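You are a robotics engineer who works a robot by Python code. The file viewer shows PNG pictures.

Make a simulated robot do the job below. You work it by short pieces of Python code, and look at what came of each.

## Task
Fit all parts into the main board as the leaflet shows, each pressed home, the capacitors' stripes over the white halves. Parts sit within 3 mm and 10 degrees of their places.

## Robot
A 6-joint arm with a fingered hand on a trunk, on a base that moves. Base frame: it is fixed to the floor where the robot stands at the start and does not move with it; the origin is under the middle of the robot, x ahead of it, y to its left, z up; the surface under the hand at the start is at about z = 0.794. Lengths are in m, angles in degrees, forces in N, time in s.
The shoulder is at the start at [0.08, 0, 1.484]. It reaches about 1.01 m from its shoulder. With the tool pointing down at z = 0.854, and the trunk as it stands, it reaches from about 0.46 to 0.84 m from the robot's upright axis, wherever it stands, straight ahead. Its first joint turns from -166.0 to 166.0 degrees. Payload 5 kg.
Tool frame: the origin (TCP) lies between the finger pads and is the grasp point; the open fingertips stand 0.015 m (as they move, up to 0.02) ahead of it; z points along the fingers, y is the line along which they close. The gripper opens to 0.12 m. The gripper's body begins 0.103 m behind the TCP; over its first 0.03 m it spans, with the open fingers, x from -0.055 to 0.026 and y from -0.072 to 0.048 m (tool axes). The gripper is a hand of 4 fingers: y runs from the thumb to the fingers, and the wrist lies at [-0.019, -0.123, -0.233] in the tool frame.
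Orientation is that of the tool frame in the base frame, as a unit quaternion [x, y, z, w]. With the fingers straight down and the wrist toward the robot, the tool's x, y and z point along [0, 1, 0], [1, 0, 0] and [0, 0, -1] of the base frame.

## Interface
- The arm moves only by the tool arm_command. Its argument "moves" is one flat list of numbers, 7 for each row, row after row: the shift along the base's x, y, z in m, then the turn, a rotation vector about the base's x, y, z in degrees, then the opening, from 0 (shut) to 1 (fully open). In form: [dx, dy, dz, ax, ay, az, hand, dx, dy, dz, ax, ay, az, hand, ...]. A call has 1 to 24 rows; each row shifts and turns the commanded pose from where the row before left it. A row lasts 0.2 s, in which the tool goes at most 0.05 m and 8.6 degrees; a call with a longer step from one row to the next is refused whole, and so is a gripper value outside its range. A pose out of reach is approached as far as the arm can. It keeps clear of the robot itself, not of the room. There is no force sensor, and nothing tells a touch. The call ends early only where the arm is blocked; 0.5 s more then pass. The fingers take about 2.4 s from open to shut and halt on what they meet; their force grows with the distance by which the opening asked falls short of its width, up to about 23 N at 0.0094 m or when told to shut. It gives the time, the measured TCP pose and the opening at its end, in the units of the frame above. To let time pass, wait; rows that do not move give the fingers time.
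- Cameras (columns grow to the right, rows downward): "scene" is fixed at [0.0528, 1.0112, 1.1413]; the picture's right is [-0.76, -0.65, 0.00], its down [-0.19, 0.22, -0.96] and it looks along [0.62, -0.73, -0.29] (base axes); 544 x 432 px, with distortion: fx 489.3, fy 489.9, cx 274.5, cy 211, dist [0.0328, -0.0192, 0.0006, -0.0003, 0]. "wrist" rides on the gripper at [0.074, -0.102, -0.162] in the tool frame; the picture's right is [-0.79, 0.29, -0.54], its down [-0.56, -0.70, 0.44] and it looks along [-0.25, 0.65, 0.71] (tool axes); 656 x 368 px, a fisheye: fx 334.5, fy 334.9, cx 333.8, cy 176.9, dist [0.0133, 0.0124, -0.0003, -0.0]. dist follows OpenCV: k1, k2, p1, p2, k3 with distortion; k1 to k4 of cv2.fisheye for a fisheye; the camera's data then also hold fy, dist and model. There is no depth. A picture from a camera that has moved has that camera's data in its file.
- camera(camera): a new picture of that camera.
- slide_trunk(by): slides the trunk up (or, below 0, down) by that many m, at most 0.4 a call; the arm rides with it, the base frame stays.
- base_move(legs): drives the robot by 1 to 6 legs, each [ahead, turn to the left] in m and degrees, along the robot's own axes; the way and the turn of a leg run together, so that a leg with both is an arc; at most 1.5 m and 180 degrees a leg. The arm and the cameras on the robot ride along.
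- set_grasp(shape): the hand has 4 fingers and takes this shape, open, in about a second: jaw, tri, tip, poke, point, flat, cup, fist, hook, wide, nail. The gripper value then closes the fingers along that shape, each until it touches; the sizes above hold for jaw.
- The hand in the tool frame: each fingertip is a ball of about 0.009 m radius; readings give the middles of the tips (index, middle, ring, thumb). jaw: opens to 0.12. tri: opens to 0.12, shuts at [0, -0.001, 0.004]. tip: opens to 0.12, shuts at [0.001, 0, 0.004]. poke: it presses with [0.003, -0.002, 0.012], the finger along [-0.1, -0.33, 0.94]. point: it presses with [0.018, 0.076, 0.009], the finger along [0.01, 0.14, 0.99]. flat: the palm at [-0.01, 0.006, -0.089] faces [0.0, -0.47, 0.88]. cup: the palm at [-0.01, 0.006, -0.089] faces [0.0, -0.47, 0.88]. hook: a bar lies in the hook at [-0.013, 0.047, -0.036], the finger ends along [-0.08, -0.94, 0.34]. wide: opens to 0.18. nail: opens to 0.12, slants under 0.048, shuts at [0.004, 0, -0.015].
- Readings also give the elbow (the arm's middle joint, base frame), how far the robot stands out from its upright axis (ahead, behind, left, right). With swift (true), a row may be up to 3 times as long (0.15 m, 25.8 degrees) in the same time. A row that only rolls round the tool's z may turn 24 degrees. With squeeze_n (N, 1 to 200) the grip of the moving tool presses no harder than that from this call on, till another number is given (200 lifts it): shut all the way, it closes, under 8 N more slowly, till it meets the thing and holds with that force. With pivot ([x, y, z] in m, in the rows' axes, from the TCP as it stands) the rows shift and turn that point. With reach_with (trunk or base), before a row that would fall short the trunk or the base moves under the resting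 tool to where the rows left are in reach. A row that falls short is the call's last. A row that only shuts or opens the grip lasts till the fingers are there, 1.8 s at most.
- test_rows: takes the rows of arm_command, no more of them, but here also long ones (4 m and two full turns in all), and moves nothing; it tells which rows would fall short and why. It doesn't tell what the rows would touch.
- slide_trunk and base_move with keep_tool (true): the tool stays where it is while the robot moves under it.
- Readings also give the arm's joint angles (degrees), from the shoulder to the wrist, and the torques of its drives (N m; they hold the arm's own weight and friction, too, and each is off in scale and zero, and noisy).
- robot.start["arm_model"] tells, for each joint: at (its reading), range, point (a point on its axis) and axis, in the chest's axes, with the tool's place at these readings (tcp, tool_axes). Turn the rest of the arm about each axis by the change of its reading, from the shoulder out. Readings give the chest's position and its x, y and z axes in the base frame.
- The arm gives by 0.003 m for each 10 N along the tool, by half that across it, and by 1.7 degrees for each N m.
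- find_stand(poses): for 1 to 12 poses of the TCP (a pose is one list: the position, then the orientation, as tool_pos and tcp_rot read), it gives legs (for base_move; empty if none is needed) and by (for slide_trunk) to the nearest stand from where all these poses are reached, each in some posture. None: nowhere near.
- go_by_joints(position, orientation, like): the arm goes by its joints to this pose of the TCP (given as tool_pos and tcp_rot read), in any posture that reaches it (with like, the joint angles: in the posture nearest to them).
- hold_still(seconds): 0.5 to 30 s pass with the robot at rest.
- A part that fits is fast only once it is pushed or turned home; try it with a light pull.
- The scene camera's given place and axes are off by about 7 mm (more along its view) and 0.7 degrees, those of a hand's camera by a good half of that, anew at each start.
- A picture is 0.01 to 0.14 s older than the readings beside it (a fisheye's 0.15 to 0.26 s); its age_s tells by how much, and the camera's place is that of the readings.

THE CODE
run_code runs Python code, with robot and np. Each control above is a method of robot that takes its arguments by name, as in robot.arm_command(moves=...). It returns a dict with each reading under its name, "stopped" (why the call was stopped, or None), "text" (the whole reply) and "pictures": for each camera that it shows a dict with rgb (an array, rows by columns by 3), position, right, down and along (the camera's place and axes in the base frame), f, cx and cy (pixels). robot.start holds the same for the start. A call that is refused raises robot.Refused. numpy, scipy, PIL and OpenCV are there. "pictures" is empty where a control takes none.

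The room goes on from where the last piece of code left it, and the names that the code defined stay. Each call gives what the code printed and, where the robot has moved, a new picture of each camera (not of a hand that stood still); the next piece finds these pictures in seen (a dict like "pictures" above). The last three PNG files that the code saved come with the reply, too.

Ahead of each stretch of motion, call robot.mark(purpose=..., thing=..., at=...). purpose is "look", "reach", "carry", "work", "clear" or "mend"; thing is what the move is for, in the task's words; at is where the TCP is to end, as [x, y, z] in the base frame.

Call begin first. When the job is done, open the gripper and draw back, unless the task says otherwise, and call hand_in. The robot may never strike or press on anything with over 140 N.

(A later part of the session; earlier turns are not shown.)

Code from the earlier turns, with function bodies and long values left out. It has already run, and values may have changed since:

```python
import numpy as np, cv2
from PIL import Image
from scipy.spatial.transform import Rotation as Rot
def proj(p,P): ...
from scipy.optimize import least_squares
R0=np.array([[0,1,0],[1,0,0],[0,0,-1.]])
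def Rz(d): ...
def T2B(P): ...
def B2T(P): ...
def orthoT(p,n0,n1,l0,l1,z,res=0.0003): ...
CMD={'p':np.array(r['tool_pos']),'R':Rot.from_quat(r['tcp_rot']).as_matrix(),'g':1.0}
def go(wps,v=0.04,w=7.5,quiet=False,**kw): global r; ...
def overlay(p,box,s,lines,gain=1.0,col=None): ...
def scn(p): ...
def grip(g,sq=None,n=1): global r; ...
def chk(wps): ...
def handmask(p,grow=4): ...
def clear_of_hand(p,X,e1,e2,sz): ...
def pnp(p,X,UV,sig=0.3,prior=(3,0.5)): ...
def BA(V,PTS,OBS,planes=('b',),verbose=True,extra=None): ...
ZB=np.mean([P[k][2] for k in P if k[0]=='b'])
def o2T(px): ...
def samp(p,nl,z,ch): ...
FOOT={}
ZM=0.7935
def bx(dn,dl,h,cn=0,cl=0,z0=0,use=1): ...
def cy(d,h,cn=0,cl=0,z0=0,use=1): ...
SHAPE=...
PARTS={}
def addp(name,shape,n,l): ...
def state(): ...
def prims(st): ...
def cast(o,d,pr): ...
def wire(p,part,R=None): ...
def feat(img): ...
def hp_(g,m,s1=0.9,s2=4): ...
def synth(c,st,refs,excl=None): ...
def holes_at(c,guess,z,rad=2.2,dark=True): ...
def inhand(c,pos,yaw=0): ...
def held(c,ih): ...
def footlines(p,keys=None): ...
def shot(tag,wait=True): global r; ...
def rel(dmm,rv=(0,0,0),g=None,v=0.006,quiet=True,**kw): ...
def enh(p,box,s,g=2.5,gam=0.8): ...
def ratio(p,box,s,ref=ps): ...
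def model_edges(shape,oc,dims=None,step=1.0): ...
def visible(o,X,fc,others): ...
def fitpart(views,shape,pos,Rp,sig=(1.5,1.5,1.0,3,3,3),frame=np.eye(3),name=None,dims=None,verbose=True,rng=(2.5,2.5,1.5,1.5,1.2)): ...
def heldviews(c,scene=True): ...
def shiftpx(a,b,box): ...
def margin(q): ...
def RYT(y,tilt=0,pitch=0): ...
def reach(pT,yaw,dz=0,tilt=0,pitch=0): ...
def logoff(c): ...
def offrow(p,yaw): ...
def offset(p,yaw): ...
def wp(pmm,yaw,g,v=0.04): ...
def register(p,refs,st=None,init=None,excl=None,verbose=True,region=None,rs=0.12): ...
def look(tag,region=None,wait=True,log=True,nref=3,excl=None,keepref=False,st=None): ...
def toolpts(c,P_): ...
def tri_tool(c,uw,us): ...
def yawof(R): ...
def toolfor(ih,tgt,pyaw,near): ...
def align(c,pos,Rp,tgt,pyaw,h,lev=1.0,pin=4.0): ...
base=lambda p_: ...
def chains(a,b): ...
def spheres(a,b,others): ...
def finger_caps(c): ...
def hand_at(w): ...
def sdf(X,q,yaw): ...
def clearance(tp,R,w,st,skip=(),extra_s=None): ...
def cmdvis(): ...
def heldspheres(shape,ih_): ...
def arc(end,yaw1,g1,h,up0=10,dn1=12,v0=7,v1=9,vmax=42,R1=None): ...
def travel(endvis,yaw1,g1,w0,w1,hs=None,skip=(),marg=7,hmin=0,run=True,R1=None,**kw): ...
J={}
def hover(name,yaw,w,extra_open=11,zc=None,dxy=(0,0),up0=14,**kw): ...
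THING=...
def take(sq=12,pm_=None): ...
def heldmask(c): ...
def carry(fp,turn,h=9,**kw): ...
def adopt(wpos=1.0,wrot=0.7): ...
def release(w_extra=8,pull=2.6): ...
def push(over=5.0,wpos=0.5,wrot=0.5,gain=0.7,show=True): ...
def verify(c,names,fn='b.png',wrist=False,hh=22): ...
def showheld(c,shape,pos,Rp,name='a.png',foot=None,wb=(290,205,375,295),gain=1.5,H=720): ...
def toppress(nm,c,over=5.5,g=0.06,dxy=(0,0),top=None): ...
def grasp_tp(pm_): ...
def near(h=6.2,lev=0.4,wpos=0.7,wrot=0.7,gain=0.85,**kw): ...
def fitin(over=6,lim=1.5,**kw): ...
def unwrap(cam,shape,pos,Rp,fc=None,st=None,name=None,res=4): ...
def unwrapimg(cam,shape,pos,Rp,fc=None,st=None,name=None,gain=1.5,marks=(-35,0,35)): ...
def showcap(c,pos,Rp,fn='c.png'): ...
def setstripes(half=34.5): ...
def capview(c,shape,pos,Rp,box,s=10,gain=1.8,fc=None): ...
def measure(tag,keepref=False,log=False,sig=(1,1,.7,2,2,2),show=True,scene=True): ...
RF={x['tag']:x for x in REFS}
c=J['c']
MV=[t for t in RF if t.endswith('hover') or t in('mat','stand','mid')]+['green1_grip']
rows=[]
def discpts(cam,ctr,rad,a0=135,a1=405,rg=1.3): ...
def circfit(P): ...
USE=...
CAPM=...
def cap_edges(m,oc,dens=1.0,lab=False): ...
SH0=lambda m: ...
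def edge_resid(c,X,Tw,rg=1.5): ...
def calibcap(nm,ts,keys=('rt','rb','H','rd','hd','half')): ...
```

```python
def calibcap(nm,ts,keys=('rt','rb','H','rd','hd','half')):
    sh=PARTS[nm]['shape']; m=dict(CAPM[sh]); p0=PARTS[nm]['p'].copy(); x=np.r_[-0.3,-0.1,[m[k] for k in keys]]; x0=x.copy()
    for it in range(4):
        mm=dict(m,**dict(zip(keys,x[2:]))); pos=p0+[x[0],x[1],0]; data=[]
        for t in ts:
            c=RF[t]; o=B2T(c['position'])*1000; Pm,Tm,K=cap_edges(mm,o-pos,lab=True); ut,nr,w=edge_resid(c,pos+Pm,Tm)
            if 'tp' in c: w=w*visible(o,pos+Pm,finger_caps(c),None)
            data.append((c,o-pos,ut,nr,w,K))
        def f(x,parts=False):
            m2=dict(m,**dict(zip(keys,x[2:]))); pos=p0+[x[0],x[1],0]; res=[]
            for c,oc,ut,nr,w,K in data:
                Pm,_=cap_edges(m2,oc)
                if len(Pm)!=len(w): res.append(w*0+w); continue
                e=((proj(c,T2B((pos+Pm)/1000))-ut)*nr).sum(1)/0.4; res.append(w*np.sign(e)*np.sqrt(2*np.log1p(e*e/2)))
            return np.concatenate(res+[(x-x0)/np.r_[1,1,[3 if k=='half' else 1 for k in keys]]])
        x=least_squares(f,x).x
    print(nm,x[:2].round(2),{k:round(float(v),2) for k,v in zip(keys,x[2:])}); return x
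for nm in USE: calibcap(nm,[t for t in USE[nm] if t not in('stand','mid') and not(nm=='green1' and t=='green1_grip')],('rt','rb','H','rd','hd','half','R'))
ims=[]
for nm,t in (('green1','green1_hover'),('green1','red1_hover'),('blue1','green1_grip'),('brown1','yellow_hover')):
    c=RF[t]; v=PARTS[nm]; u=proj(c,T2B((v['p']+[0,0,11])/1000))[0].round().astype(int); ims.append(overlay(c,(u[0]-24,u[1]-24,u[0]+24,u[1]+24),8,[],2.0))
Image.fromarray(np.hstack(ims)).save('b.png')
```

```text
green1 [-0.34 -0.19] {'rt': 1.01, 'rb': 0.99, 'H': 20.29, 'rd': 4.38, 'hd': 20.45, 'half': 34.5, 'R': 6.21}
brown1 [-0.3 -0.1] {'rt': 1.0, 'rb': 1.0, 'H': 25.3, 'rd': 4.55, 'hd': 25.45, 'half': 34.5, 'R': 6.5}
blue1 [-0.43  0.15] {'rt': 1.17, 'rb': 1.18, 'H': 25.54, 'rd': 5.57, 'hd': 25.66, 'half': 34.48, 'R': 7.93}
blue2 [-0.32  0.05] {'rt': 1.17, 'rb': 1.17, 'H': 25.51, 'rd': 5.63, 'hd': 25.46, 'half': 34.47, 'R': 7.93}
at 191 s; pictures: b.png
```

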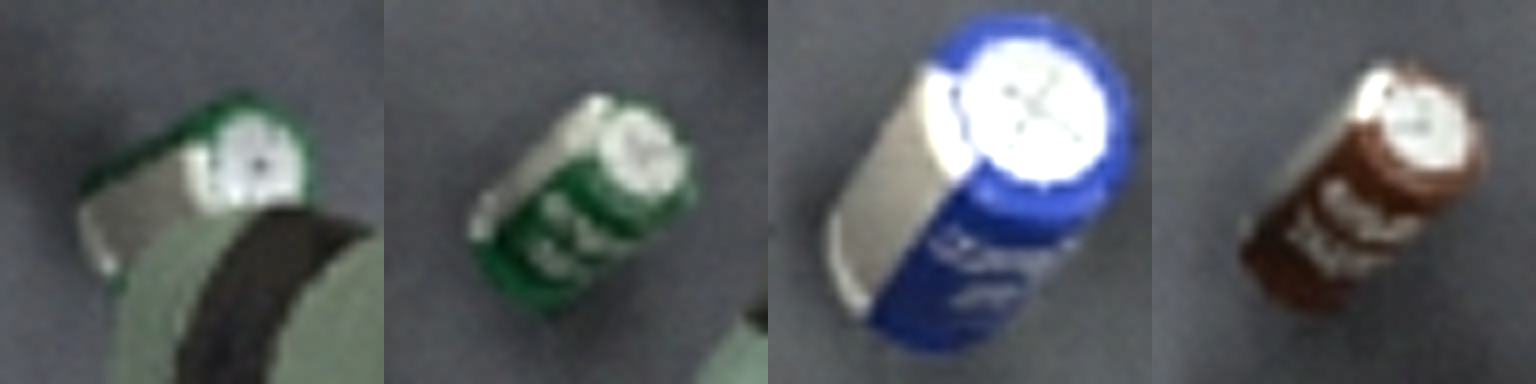

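```python
for k,m in CAPM.items(): m['Rn']=m['R']; m['Hn']=int(m['H'])
def cap_edges(m,oc,dens=1.0,lab=False):
    R_,H_=m['R'],m['H']; P_=[];T_=[];K=[]
    v=oc-[0,0,m['Hn']/2]; v=v/np.linalg.norm(v); a0=np.arctan2(v[1],v[0]); n0=int(round(m['Rn']*3*dens))
    for k,(aa,rho,zc) in enumerate(((a0+np.linspace(np.pi/2+.12,1.5*np.pi-.12,n0),m['rt'],H_-m['rt']),(a0+np.linspace(-np.pi/2+.12,np.pi/2-.12,n0),m['rb'],m['z0']+m['rb']))):
        u=np.c_[np.cos(aa),np.sin(aa),0*aa]; ph=np.arctan2(-(u@v),v[2]); n=u*np.cos(ph)[:,None]+np.sin(ph)[:,None]*[0,0,1]
        P_.append(u*(R_-rho)+[0,0,zc]+rho*n); T_.append(np.cross(n,v)); K+=[k]*n0
    nz=int(round(m['Hn']*dens)); zz=np.linspace(3.0,m['Hn']-1.5,nz); da=np.arccos(R_/np.linalg.norm(oc[:2])) if np.linalg.norm(oc[:2])>R_ else np.pi/2
    for a in(a0+da,a0-da): P_.append(np.c_[np.full(nz,R_*np.cos(a)),np.full(nz,R_*np.sin(a)),zz]); T_.append(np.tile([0,0,1.],(nz,1))); K+=[2]*nz
    for sg in(-1,1):
        a=np.radians(90+sg*m['half']); u=np.array([np.cos(a),np.sin(a),0]); an=np.radians(90+sg*34.5)
        if np.cos(an)*v[0]+np.sin(an)*v[1]>0.2: P_.append(u*R_+np.c_[0*zz,0*zz,zz]); T_.append(np.tile([0,0,1.],(nz,1))); K+=[3]*nz
        rr=np.linspace(m['rd']+0.6,R_-m['rt']*0.5,3); P_.append(rr[:,None]*u+[0,0,H_-0.05]); T_.append(np.tile(u,(3,1))); K+=[4]*3
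    nd=int(round(m['Rn']*7*dens)); t=np.radians(np.linspace(90+43,450-43,nd)); P_.append(np.c_[np.cos(t),np.sin(t),0*t]*m['rd']+[0,0,m['hd']]); T_.append(np.c_[-np.sin(t),np.cos(t),0*t]); K+=[5]*nd
    T_=np.vstack(T_); T_/=np.linalg.norm(T_,axis=1)[:,None]
    return (np.vstack(P_),T_,np.array(K)) if lab else (np.vstack(P_),T_)
CAL={}
for nm in USE: CAL[nm]=calibcap(nm,[t for t in USE[nm] if t not in('stand','mid') and not(nm=='green1' and t=='green1_grip')],('rt','rb','H','rd','hd','half','R'))
```

```text
green1 [-0.47 -0.37] {'rt': 3.67, 'rb': 0.63, 'H': 20.7, 'rd': 4.41, 'hd': 20.61, 'half': 35.36, 'R': 6.13}
brown1 [-0.25 -0.24] {'rt': 3.08, 'rb': 0.2, 'H': 25.31, 'rd': 4.51, 'hd': 25.55, 'half': 32.87, 'R': 6.1}
blue1 [-0.53  0.24] {'rt': 0.13, 'rb': 0.78, 'H': 25.61, 'rd': 5.6, 'hd': 25.77, 'half': 33.48, 'R': 7.77}
blue2 [-0.28  0.1 ] {'rt': 0.45, 'rb': 0.67, 'H': 25.37, 'rd': 5.66, 'hd': 25.31, 'half': 33.62, 'R': 7.79}
at 191 s; pictures: none, as the robot has not moved
```

```python
CAPM['green'].update(R=6.15,H=20.4,rt=1.0,rb=0.6,rd=4.38,hd=20.5,half=34.3)
CAPM['brown'].update(R=6.3,H=25.4,rt=1.0,rb=0.6,rd=4.53,hd=25.5,half=33.8)
CAPM['blue'].update(R=7.8,H=25.45,rt=0.8,rb=0.75,rd=5.62,hd=25.55,half=33.6)
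if 'model_edges0' not in globals(): model_edges0=model_edges
def model_edges(shape,oc,dims=None,step=1.0):
    if shape in CAPM:
        P_,T_,K=cap_edges(CAPM[shape],oc,lab=True); ok=(K!=0)|(CAPM[shape]['Rn']>7); return P_[ok],T_[ok]
    return model_edges0(shape,oc,dims,step)
for sh in CAPM: q=SHAPE[sh][0]; CAPM[sh]['old']=q
def fitcap(views,shape,pos,Rp,sig,frame=np.eye(3),name=None,verbose=True,rng=(2.5,2.0,1.5,1.2)):
    mid=np.array([0,0,CAPM[shape]['H']*0.65]); x=np.zeros(6)
    def pose(x):
        R=Rot.from_rotvec(np.radians(frame@x[3:])).as_matrix()@Rp; return pos+Rp@mid+frame@x[:3]-R@mid,R
    for rg in rng:
        p_,R_=pose(x); data=[]
        for c,fc,st in views:
            o=B2T(c['position'])*1000; Pm,Tm=model_edges(shape,R_.T@(o-p_)); X=p_+Pm@R_.T
            ok=visible(o,X,fc,[q for q in prims(st) if q[0] in PARTS and q[0]!=name] if st else None); Pm,Tm,X=Pm[ok],Tm[ok],X[ok]
            if len(Pm)<3: continue
            ut,nr,w=edge_resid(c,X,Tm@R_.T,rg); sc=np.linalg.norm(proj(c,T2B((X+0.1*Tm@R_.T)/1000))-proj(c,T2B(X/1000)),axis=1)
            data.append((c,Pm,ut,nr,w*np.sqrt(np.minimum(sc*10,1.3)/2.5)))
        def f(x):
            p_,R_=pose(x); res=[]
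            for c,Pm,ut,nr,w in data:
                e=((proj(c,T2B((p_+Pm@R_.T)/1000))-ut)*nr).sum(1)/0.4; res.append(w*np.sign(e)*np.sqrt(2*np.log1p(e*e/2)))
            return np.concatenate(res+[x/np.array(sig)])
        s=least_squares(f,x); x=s.x
    cov=np.linalg.inv(s.jac.T@s.jac)
    if verbose: print('fit',x.round(2),'+-',np.sqrt(np.diag(cov)).round(2),'n',[int((d[4]>0.1).sum()) for d in data],'cost %.1f'%s.cost)
    return pose(x)+(s.cost/sum((d[4]**2).sum() for d in data),)
if 'fitpart0' not in globals(): fitpart0=fitpart
def fitpart(views,shape,pos,Rp,sig=(1.5,1.5,1.0,3,3,3),frame=np.eye(3),name=None,**kw):
    if shape in CAPM: return fitcap(views,shape,pos,Rp,sig,frame,name,verbose=kw.get('verbose',True))
    return fitpart0(views,shape,pos,Rp,sig=sig,frame=frame,name=name,**kw)
def capview(c,shape,pos,Rp,box,s=10,gain=1.8,fc=None):
    o=B2T(c['position'])*1000; Pm,Tm=model_edges(shape,Rp.T@(o-pos)); X=pos+Pm@Rp.T; ok=np.ones(len(X),bool)
    if fc is not None: ok&=visible(o,X,fc,None)
    im=overlay(c,box,s,[],gain); u=(proj(c,T2B(X[ok]/1000))-box[:2]+0.5)*s-0.5
    for p_ in u: cv2.circle(im,(int(p_[0]*16),int(p_[1]*16)),16,(255,0,255),-1,cv2.LINE_AA,4)
    return im
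truth=np.array([630.26,233.7,793.5]); ims=[]
c=J['hover']; o=fitpart(heldviews(c,False),'green',truth,np.eye(3),sig=(1,1,.05,3,3,3),frame=c['tR'],name='green1'); print('hover',(o[0]-truth).round(2)); ims.append(capview(c,'green',o[0],o[1],(295,228,350,283),8,fc=finger_caps(c)))
c=J['grip']; o=fitpart(heldviews(c,False),'green',truth,np.eye(3),sig=(1,1,.05,3,3,3),frame=c['tR'],name='green1'); print('grip',(o[0]-truth).round(2)); ims.append(capview(c,'green',o[0],o[1],(295,228,350,283),8,fc=finger_caps(c)))
ih=(c['tR'].T@(o[0]-c['tp']),c['tR'].T@o[1]); print('ih',ih[0].round(2))
for c in (RF['green1_over'],J['stuck'],J['c']):
    pos,Rp=held(c,ih); o=fitpart(heldviews(c,False),'green',pos,Rp,sig=(1,.4,.3,2,6,6),frame=c['tR'],name='green1')
    print(c['tag'],'ih',(c['tR'].T@(o[0]-c['tp'])).round(2),'bottom',(o[0]-J['tgt']).round(2),'tip',(o[0]+o[1]@[0,0,-4.5]-J['tgt']).round(2),'rot',np.degrees(Rot.from_matrix(o[1]@Rz(-180)).as_rotvec()).round(1)); ims.append(capview(c,'green',o[0],o[1],(295,228,350,283),8,fc=finger_caps(c)))
Image.fromarray(np.vstack([np.hstack(ims[:3]),np.hstack(ims[3:]+[ims[0]*0])])).save('b.png')
```

```text
fit [-0.18  0.26  0.   -0.36 -0.56  0.87] +- [0.08 0.1  0.05 0.71 0.62 1.43] n [96] cost 4.7
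hover [ 0.02 -0.46 -0.  ]
fit [-0.31 -1.31  0.   -0.1  -0.46  0.88] +- [0.09 0.12 0.05 0.95 0.69 1.56] n [80] cost 4.0
grip [-1.21  0.62  0.01]
ih [ 1.37 -1.84 18.9 ]
fit [ 0.14  0.48 -0.2   1.76  0.02  0.41] +- [0.14 0.21 0.27 1.21 0.73 1.56] n [76] cost 5.0
green1_over ih [ 1.52 -1.76 18.7 ] bottom [ 0.13 -2.17  8.01] tip [ 0.22 -2.24  3.51] rot [-0.8 -1.1 -0.1]
fit [-0.34  1.17 -0.44  1.91  6.85  2.17] +- [0.14 0.19 0.27 0.93 0.7  1.53] n [73] cost 13.6
green1_home ih [ 2.62 -1.08 18.38] bottom [0.65 0.41 3.68] tip [ 0.32 -0.04 -0.79] rot [-5.9  4.  -4.3]
fit [ 0.05  0.46 -0.19  2.06  3.15 -0.18] +- [0.15 0.21 0.27 1.18 0.79 1.6 ] n [83] cost 11.5
green1_back ih [ 2.14 -1.85 18.69] bottom [ 0.03 -0.67  5.69] tip [-0.09 -0.94  1.2 ] rot [-3.5  1.5 -1.9]
at 191 s; pictures: b.png
```

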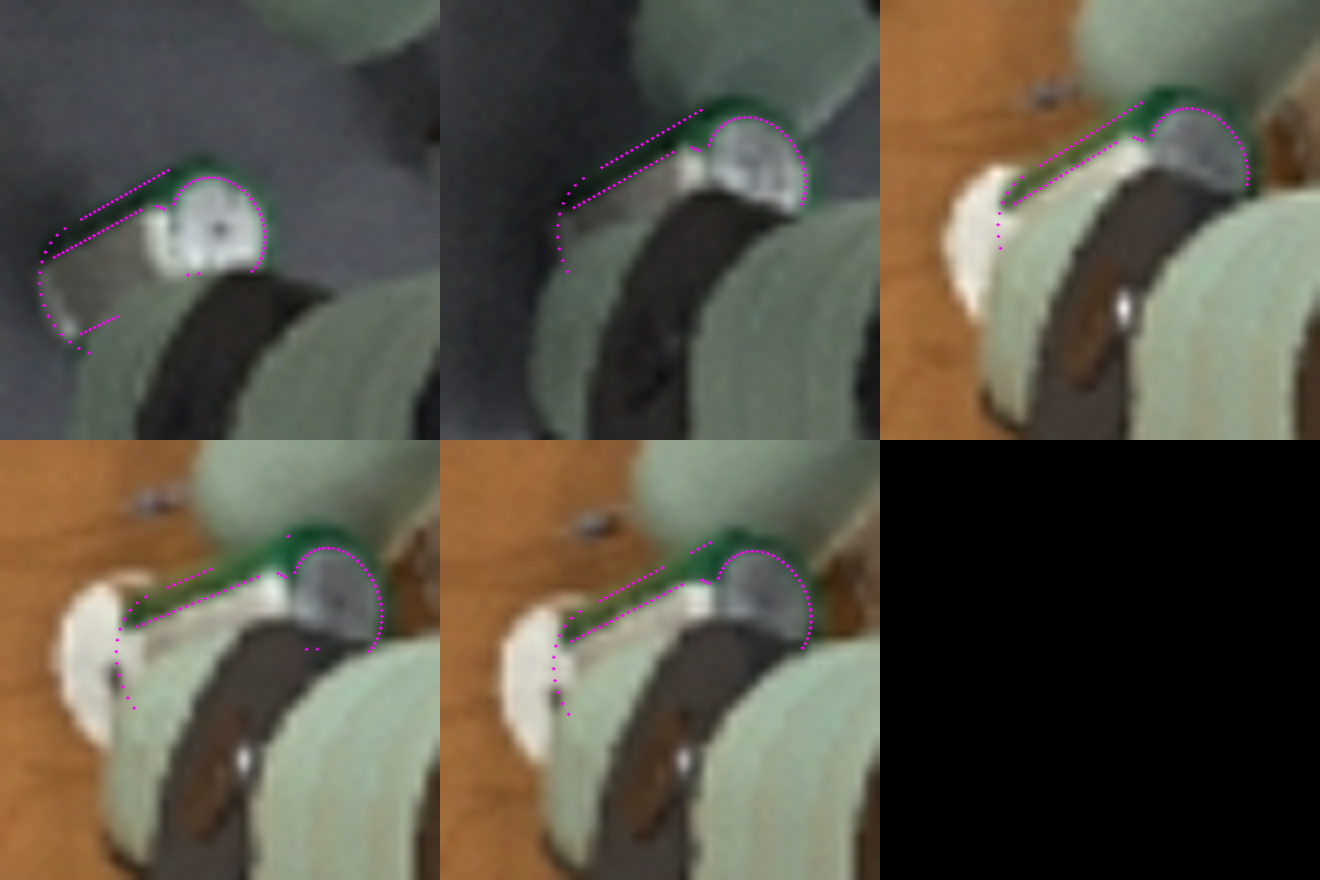

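```python
ims=[]; f=FOOT['greenA']; ctr=np.array([*f[:2],ZB*1000]); FS={}
for c in (J['hover'],RF['green1_over'],J['stuck'],J['c']):
    s_=scn(c['scene']); u=proj(s_,T2B((ctr+[0,0,4])/1000))[0].round().astype(int); box=(u[0]-11,u[1]-10,u[0]+11,u[1]+10)
    im0=overlay(s_,box,17,[],2.0); im=im0.copy()
    L=footlines(s_,['greenA'])+[proj(s_,T2B((ctr+np.array([[8.2,0,0],[-8.2,0,0]]))/1000))]
    if c is not J['hover']:
        pos,Rp=held(c,ih); o=fitpart(heldviews(c,False),'green',pos,Rp,sig=(1,.4,.3,2,6,6),frame=c['tR'],name='green1',verbose=False); FS[c['tag']]=o
        im=capview(s_,'green',o[0],o[1],box,17,gain=2.0)
        for s in(-2.5,2.5): L.append(proj(s_,T2B((o[0]+np.array([[0,s,0],[0,s,-4.5]])@o[1].T)/1000)))
    for l in L: cv2.polylines(im,[(((np.array(l)-box[:2]+.5)*17-.5)*16).astype(np.int32)],False,(0,255,0),1,cv2.LINE_AA,4)
    ims.append(np.vstack([im0,im]))
Image.fromarray(np.hstack(ims)).save('b.png')
s_=scn(J['c']['scene']); im=orthoT(s_,0.615,0.646,0.219,0.250,ZM,0.0001); Image.fromarray(np.clip(im*2.0,0,255).astype(np.uint8)).save('c.png')
```

```text
at 191 s; pictures: b.png, c.png
```

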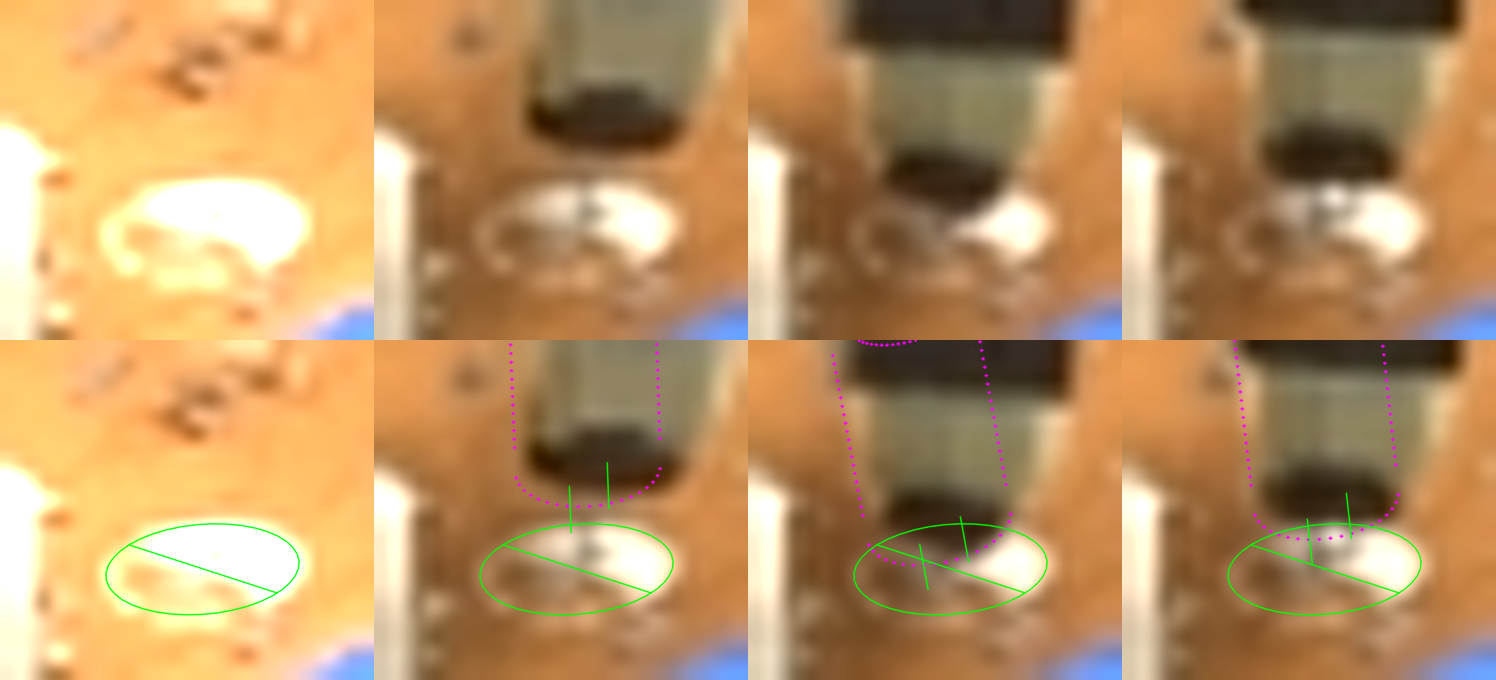

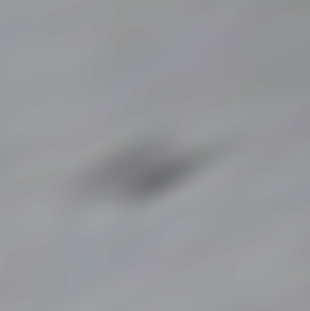

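```python
def fitcap(views,shape,pos,Rp,sig,frame=np.eye(3),name=None,verbose=True,rng=(2.5,2.0,1.5,1.2)):
    m=CAPM[shape]; mid=np.array([0,0,J.get('zc',m['H']*0.65)]); x=np.zeros(6)
    def pose(x):
        R=Rot.from_rotvec(np.radians(frame@x[3:])).as_matrix()@Rp; return pos+Rp@mid+frame@x[:3]-R@mid,R
    for rg in rng:
        p_,R_=pose(x); data=[]
        for c,fc,st in views:
            o=B2T(c['position'])*1000; Pm,Tm,K=cap_edges(m,R_.T@(o-p_),lab=True); X=p_+Pm@R_.T; isscene=c['rgb'].shape[1]==544
            if isscene: fc=(fc[0],fc[1]-1.3)
            ok=visible(o,X,fc,[q for q in prims(st) if q[0] in PARTS and q[0]!=name] if st else None)&((K!=0)|(m['Rn']>7))
            if p_[1]>330: ok&=~((K==1)&(np.abs(np.degrees(np.arctan2(Pm[:,0],Pm[:,1])))<m['half']+4))
            if isscene: ok&=(K!=4)&(K!=5)
            Pm,Tm,X=Pm[ok],Tm[ok],X[ok]
            if len(Pm)<3: continue
            ut,nr,w=edge_resid(c,X,Tm@R_.T,rg*(0.7 if isscene else 1)); sc=np.linalg.norm(proj(c,T2B((X+0.1*Tm@R_.T)/1000))-proj(c,T2B(X/1000)),axis=1)
            data.append((c,Pm,ut,nr,w*np.sqrt(np.minimum(sc*10,1.3)/2.5)*(1.5 if isscene else 1)))
        def f(x):
            p_,R_=pose(x); res=[]
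            for c,Pm,ut,nr,w in data:
                e=((proj(c,T2B((p_+Pm@R_.T)/1000))-ut)*nr).sum(1)/0.4; res.append(w*np.sign(e)*np.sqrt(2*np.log1p(e*e/2)))
            return np.concatenate(res+[x/np.array(sig)])
        s=least_squares(f,x); x=s.x
    cov=np.linalg.inv(s.jac.T@s.jac)
    if verbose: print('fit',x.round(2),'+-',np.sqrt(np.diag(cov)).round(2),'n',[int((d[4]>0.1).sum()) for d in data],'cost %.1f'%s.cost)
    return pose(x)+(s.cost/sum((d[4]**2).sum() for d in data),)
ims=[]
for c in (RF['green1_over'],J['stuck'],J['c']):
    pos,Rp=held(c,ih); o=fitpart(heldviews(c),'green',pos,Rp,sig=(1,.4,.7,4,6,6),frame=c['tR'],name='green1')
    print(c['tag'],'ih',(c['tR'].T@(o[0]-c['tp'])).round(2),'bottom',(o[0]-J['tgt']).round(2),'tip',(o[0]+o[1]@[0,0,-4.5]-J['tgt']).round(2),'rot',np.degrees(Rot.from_matrix(o[1]@Rz(-180)).as_rotvec()).round(1))
    s_=scn(c['scene']); u=proj(s_,T2B((ctr+[0,0,4])/1000))[0].round().astype(int); box=(u[0]-11,u[1]-11,u[0]+11,u[1]+11)
    ims.append(np.vstack([capview(c,'green',o[0],o[1],(295,228,350,283),8,fc=finger_caps(c)),capview(s_,'green',o[0],o[1],box,20,gain=2.0)]))
Image.fromarray(np.hstack(ims)).save('b.png')
```

```text
fit [ 0.69 -0.29 -1.4   2.91  0.45  0.17] +- [0.12 0.17 0.28 1.52 0.81 1.54] n [75, 7] cost 7.2
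green1_over ih [ 2.17 -2.84 17.49] bottom [ 0.46 -3.39  9.22] tip [ 0.59 -3.53  4.72] rot [-1.9 -1.7  0.1]
fit [ 0.26  0.33 -1.85  2.28  7.08  1.33] +- [0.16 0.23 0.35 1.29 0.82 1.43] n [74, 4] cost 12.8
green1_home ih [ 3.36 -2.04 16.95] bottom [ 0.79 -0.79  5.11] tip [ 0.47 -1.28  0.65] rot [-6.3  3.9 -3.5]
fit [ 0.42 -0.1  -1.11  2.87  3.69 -0.57] +- [0.12 0.16 0.25 1.59 0.94 1.59] n [80, 9] cost 11.5
green1_back ih [ 2.69 -2.64 17.76] bottom [ 0.19 -1.61  6.63] tip [ 0.09 -1.95  2.14] rot [-4.4  1.3 -1.5]
at 191 s; pictures: b.png
```

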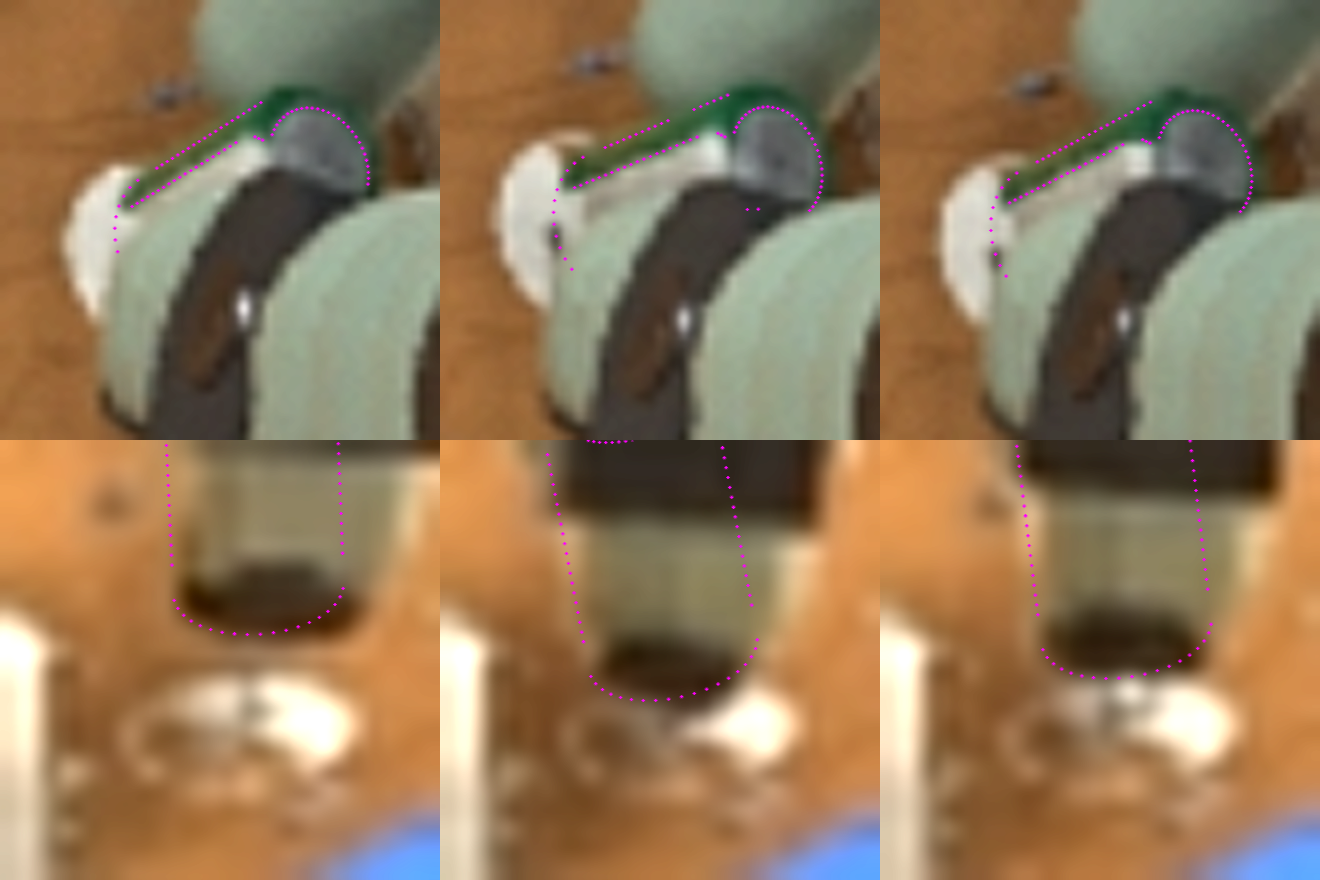

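```python
c=J['c']; P_=J['tgt']+[0.12,-1.3,6.3]; R_=Rot.from_rotvec(np.radians([-4,1.4,-1.5])).as_matrix()@Rz(180)
J['ih']=(c['tR'].T@(P_-c['tp']),c['tR'].T@R_); J['pred']=(P_,R_); J['fit']=(P_,R_,0)
def tipof(o): return (o[0]+o[1]@[0,0,-4.5]-J['tgt']).round(2)
robot.mark(purpose='mend',thing=THING['green'],at=[float(x) for x in T2B((c['tp']+[0,1,0])/1000)])
near(h=6.4,lev=0.75,gain=0.85); print('tips',tipof(J['pred']),tipof(J['fit']))
```

```text
align [-0.51  0.43  0.27] [ 3.  -1.   1.5]
green1_near ncc 0.98 n 24747 last 0.02 tool [644.44 505.37 829.13] vis-cmd [ 2.92  3.91 -1.23] deg [-0.25  0.18 -0.01]
fit [-0.04 -0.13 -0.21  0.75 -0.48 -1.3 ] +- [0.11 0.14 0.18 1.06 0.76 1.47] n [80, 15] cost 11.9
pred [-0.02  0.96  7.52] fit [0.32 0.84 7.73] rot [-1.3 -0.7  1.1] tips [0.0021, 0.0105, 0.005] [-0.0004, -0.0156, 0.0033] tau [1.06, 22.8, -2.7, 9.23, 1.22, -0.75, 0.16]
tips [-0.05  0.88  3.02] [0.38 0.74 3.23]
at 192 s; pictures: scene, wrist, a.png, c.png
```

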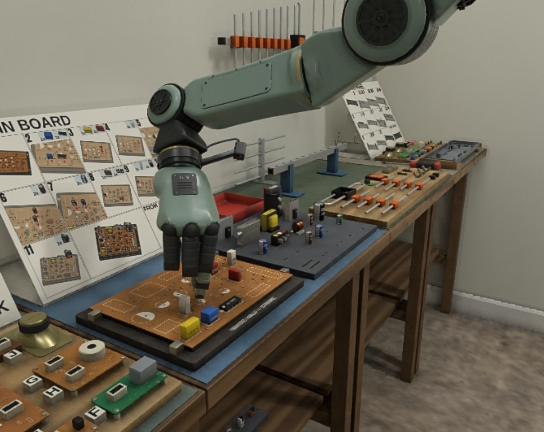

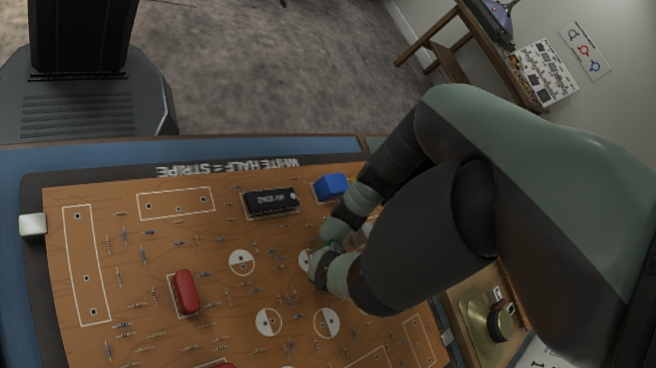

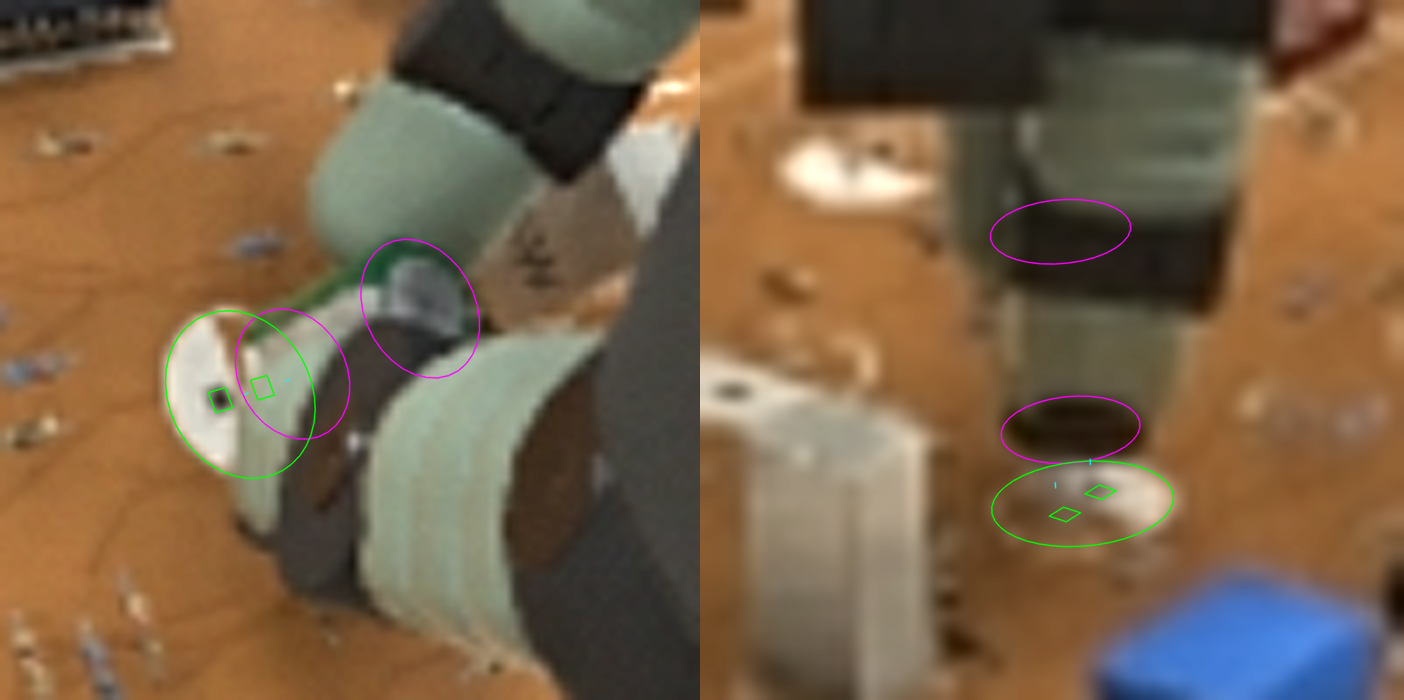

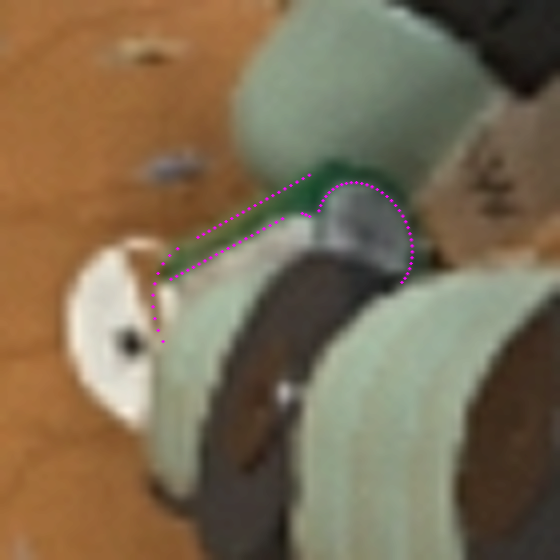

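```python
adopt(0.5,0.5); rel([-0.1,-0.3,-1.3],v=0.002); c=measure('near2',sig=(.6,.6,.5,1.5,1.5,1.5)); print('tips',tipof(J['pred']),tipof(J['fit']))
```

```text
green1_near2 ncc 0.98 n 24675 last 0.03 tool [643.79 505.02 828.56] vis-cmd [ 2.36  3.86 -0.5 ] deg [-0.28  0.13 -0.05]
fit [ 0.02 -0.15 -0.4   0.92 -1.48 -0.48] +- [0.1  0.14 0.18 1.1  0.77 1.54] n [81, 19] cost 10.8
pred [-0.49  0.55  7.06] fit [0.02 0.51 7.46] rot [-0.9 -2.   0.8] tips [0.0021, 0.0105, 0.005] [-0.0004, -0.0156, 0.0033] tau [0.63, 21.36, -3.12, 8.77, 1.06, -0.58, 0.23]
tips [-0.47  0.45  2.56] [0.17 0.45 2.97]
at 193 s; pictures: scene, wrist, a.png, c.png
```

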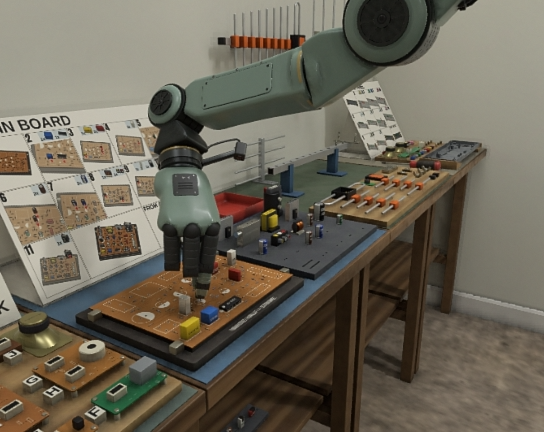

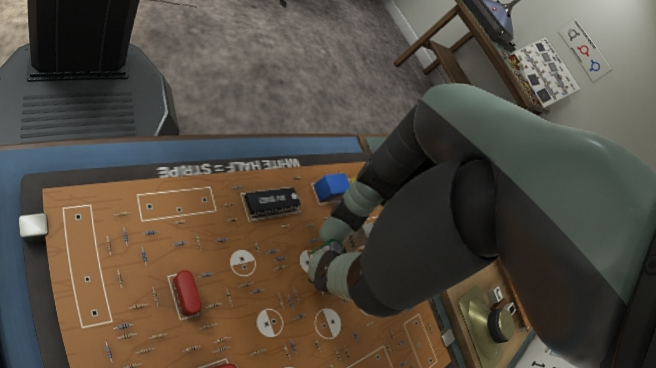

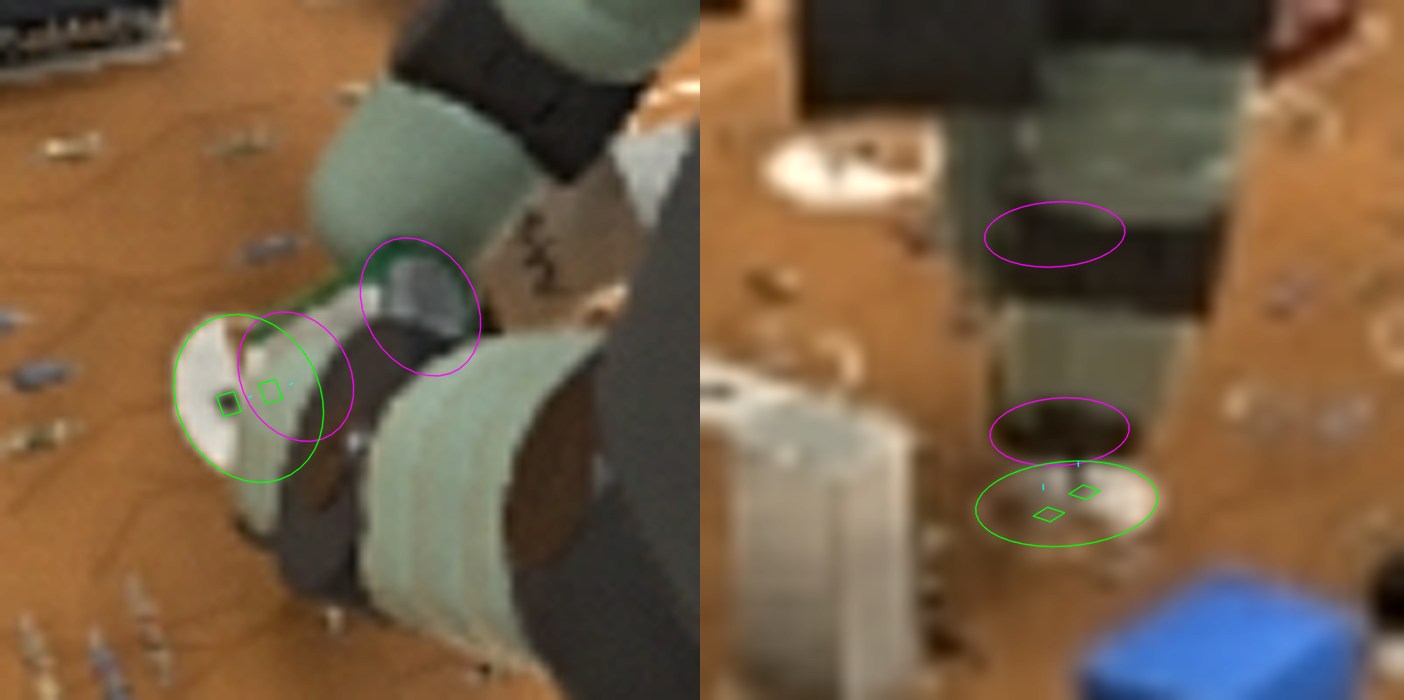

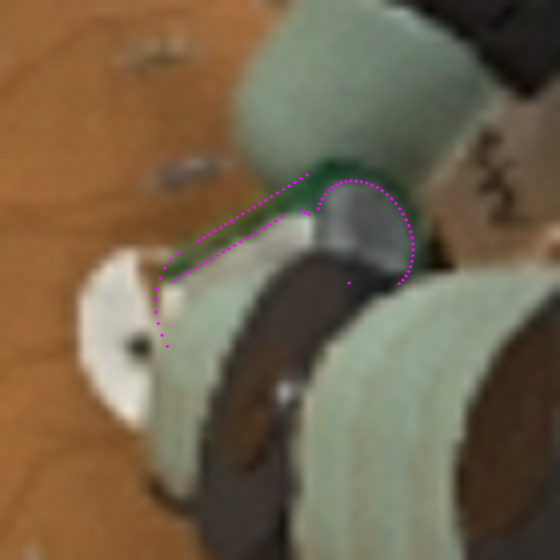

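```python
adopt(0.6,0.5); robot.mark(purpose='work',thing=THING['green'],at=[float(x) for x in T2B((c['tp']+[0,0,-7])/1000)])
J['free']=-1.2
p0_=B2T(CMD['p']); go([(p0_+np.array([0.0,-0.4,-1.5])/1000,CMD['R'],0,0.002),(p0_+np.array([0.0,-0.4,-6.8])/1000,CMD['R'],0,0.002)],quiet=True)
c=measure('in1',sig=(.8,.6,1.0,2,3,2)); print('tips',tipof(J['pred']),tipof(J['fit']))
```

```text
green1_in1 ncc 0.98 n 25123 last 0.04 tool [644.14 503.96 823.58] vis-cmd [2.71 3.2  1.31] deg [-0.21  0.07 -0.08]
fit [ 0.05 -0.05 -0.88  0.17 -0.87  3.3 ] +- [0.12 0.18 0.27 1.22 0.74 1.51] n [80, 8] cost 7.2
pred [ 0.18 -0.51  2.32] fit [ 0.31 -0.52  3.2 ] rot [-0.5 -1.7 -2.7] tips [0.0021, 0.0105, 0.005] [-0.0004, -0.0156, 0.0033] tau [0.78, 19.48, -3.02, 7.97, 0.5, 0.11, -0.09]
tips [ 0.27 -0.59 -2.18] [ 0.45 -0.56 -1.3 ]
at 195 s; pictures: scene, wrist, a.png, c.png
```

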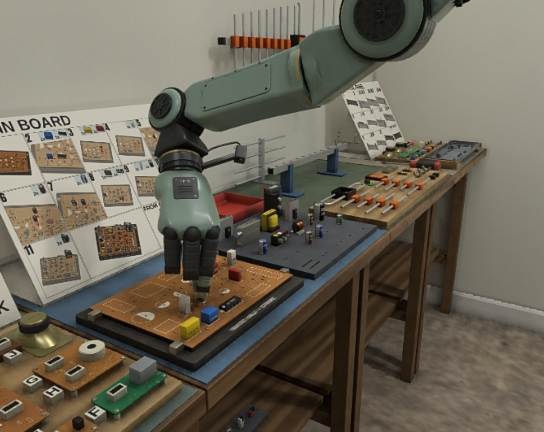

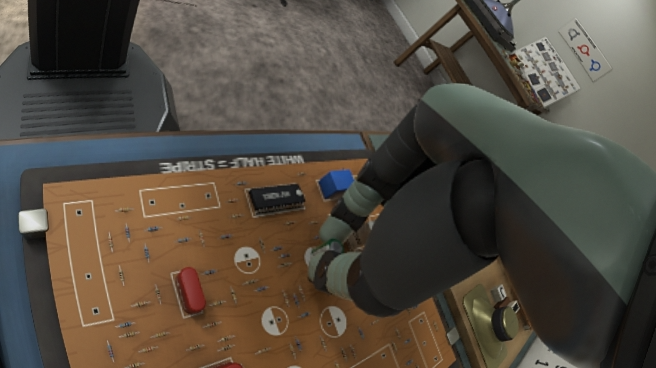

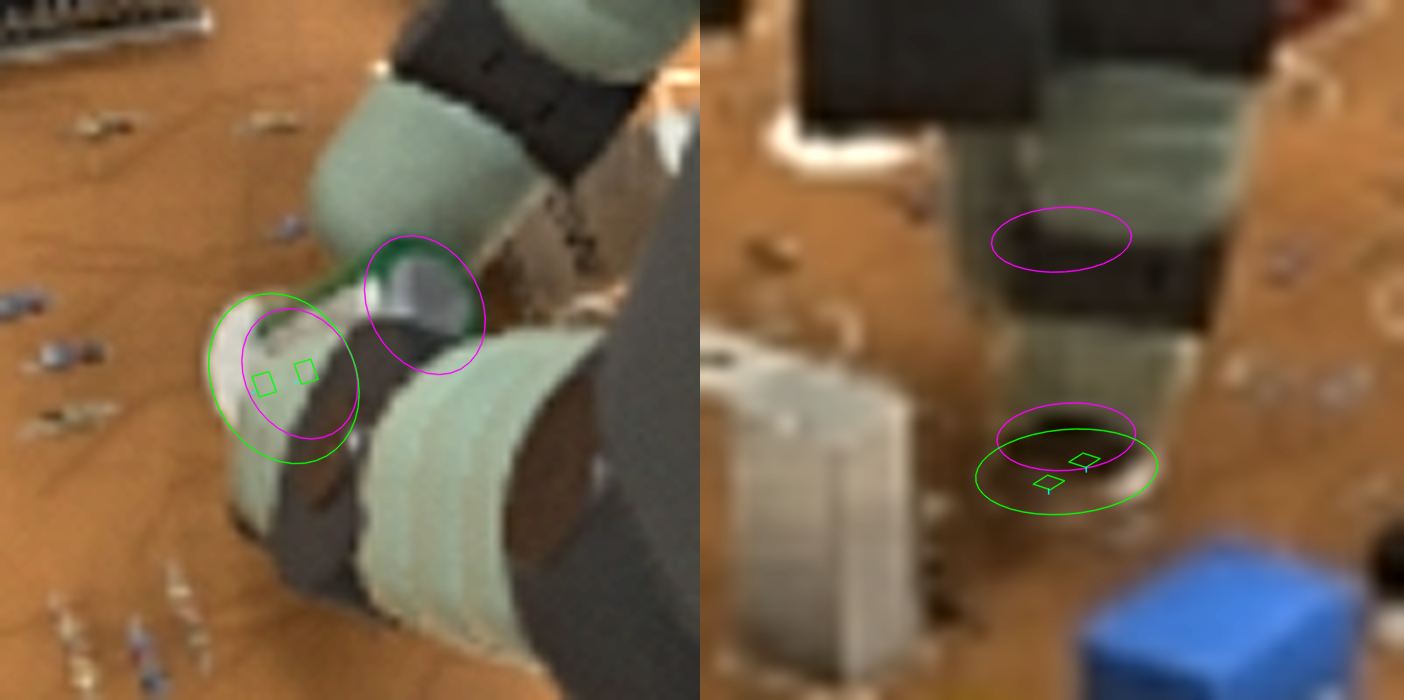

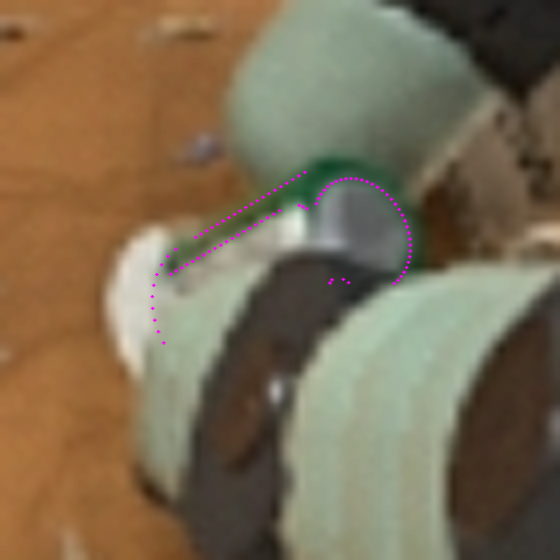

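```python
rel([0,-0.2,-6.0],v=0.002); c=measure('home',sig=(.8,.6,1.5,2,3,2)); J['home']=c; print('tips',tipof(J['pred']),tipof(J['fit']))
```

```text
green1_home ncc 0.98 n 25775 last 0.02 tool [644.83 504.4  819.91] vis-cmd [3.41 3.84 3.65] deg [-0.23  0.1  -0.09]
fit [ 0.57  0.24 -1.67 -0.59  0.1   1.25] +- [0.24 0.35 0.54 1.25 0.78 1.42] n [76, 6] cost 8.6
pred [ 0.86 -0.08 -1.35] fit [ 0.14 -0.31  0.3 ] rot [-0.7 -0.6 -0.6] tips [0.002, 0.0113, 0.0057] [0.0012, -0.0145, 0.0024] tau [1.15, 18.69, -2.98, 7.43, 0.23, 1.09, -0.15]
tips [ 0.95 -0.16 -5.85] [ 0.19 -0.36 -4.19]
at 197 s; pictures: scene, wrist, a.png, c.png
```

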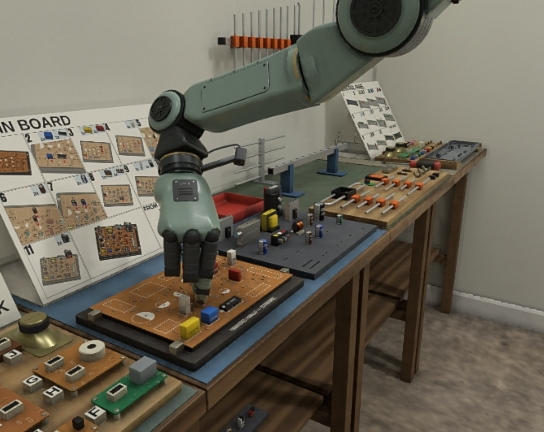

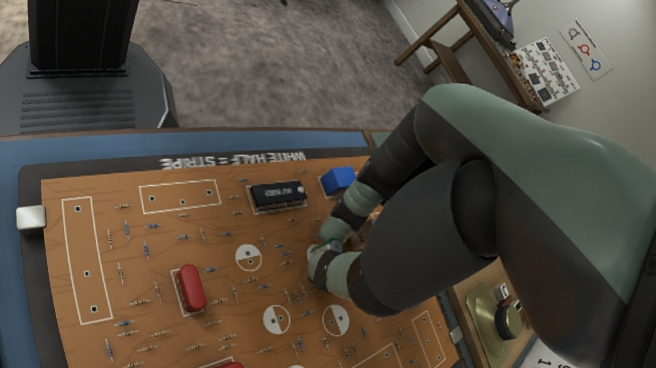

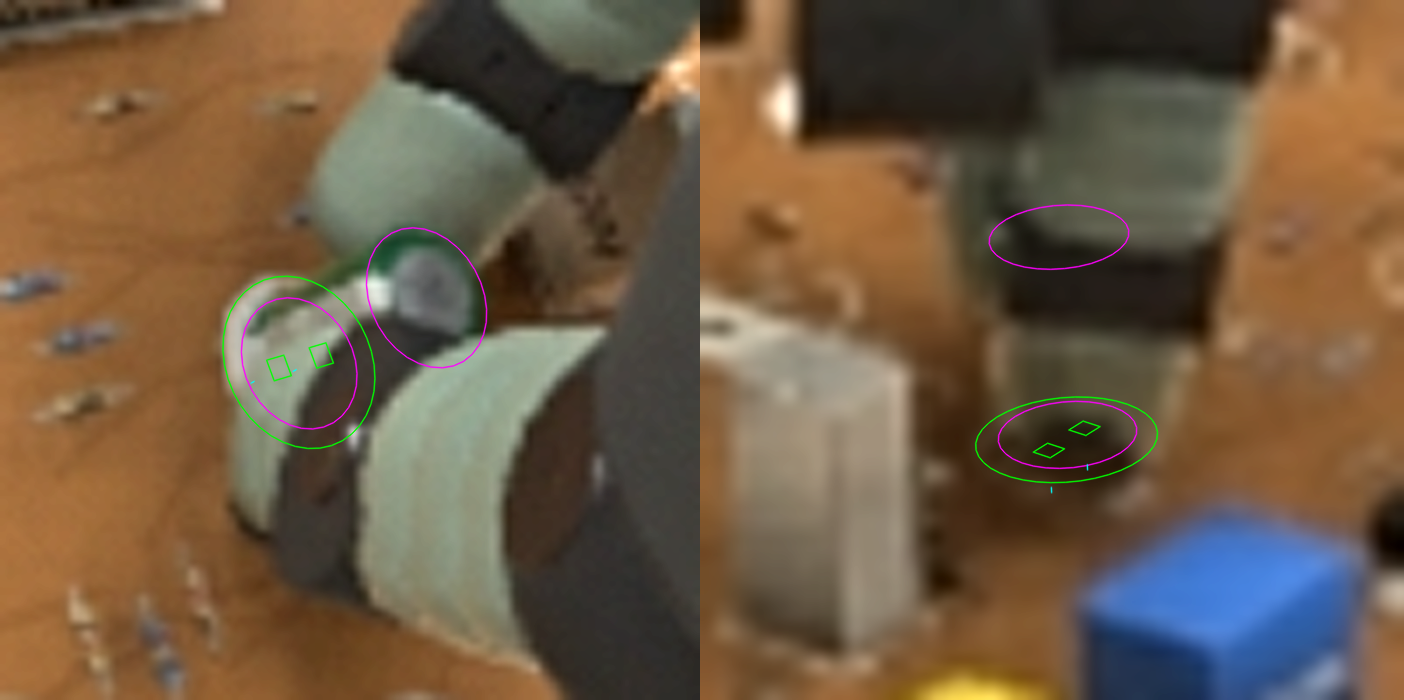

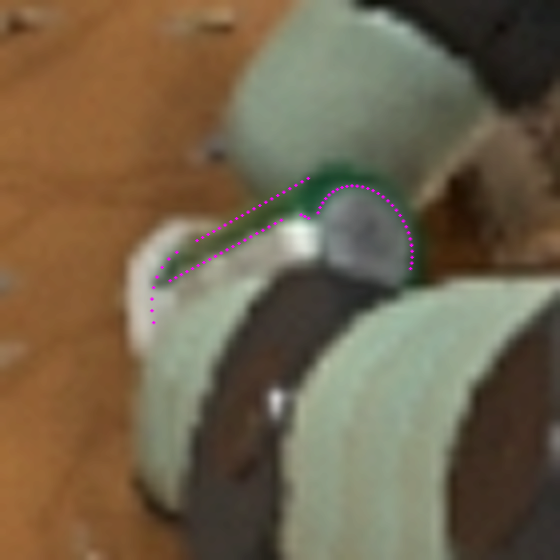

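```python
J['free']=-1.8
release()
st=state()
for py in (-75,-60,-45,-30,-15,0,15,30):
    a=clearance(PARTS['green2']['p']+[0,0,18.5],Rz(py)@R0,23.5,st,('green2',)); tg=np.array([*FOOT['greenB'][:2],ZB*1000])
    b=clearance(tg+[0,0,17.5],Rz(py+90)@R0,20.5,st,('green2',)); print(py,a,b)
```

```text
green1_pull ncc 0.98 n 25590 last 0.03 tool [644.58 504.35 821.29] vis-cmd [ 3.16  3.79 -3.02] deg [-0.27  0.19 -0.07]
pull: tool rose 1.38 spring -1.2 tau [0.92, 24.75, -2.39, 9.3, 1.35, -0.89, 0.11]
t 199.5 grip w 0.0208 tips [0.0023, 0.0199, 0.0043] [0.0009, -0.022, 0.0036] err [ 2.5  0.9 -1.1] None
-75 (27.1, 'big') (12.5, 'ic')
-60 (18.1, 'big') (17.2, 'ic')
-45 (8.8, 'big') (10.6, 'green1')
-30 (0.3, 'big') (5.1, 'green1')
-15 (-5.0, 'big') (3.4, 'green1')
0 (-4.0, 'big') (3.2, 'red2')
15 (2.7, 'big') (3.5, 'red2')
30 (11.6, 'big') (5.4, 'red2')
at 200 s; pictures: scene, wrist
```

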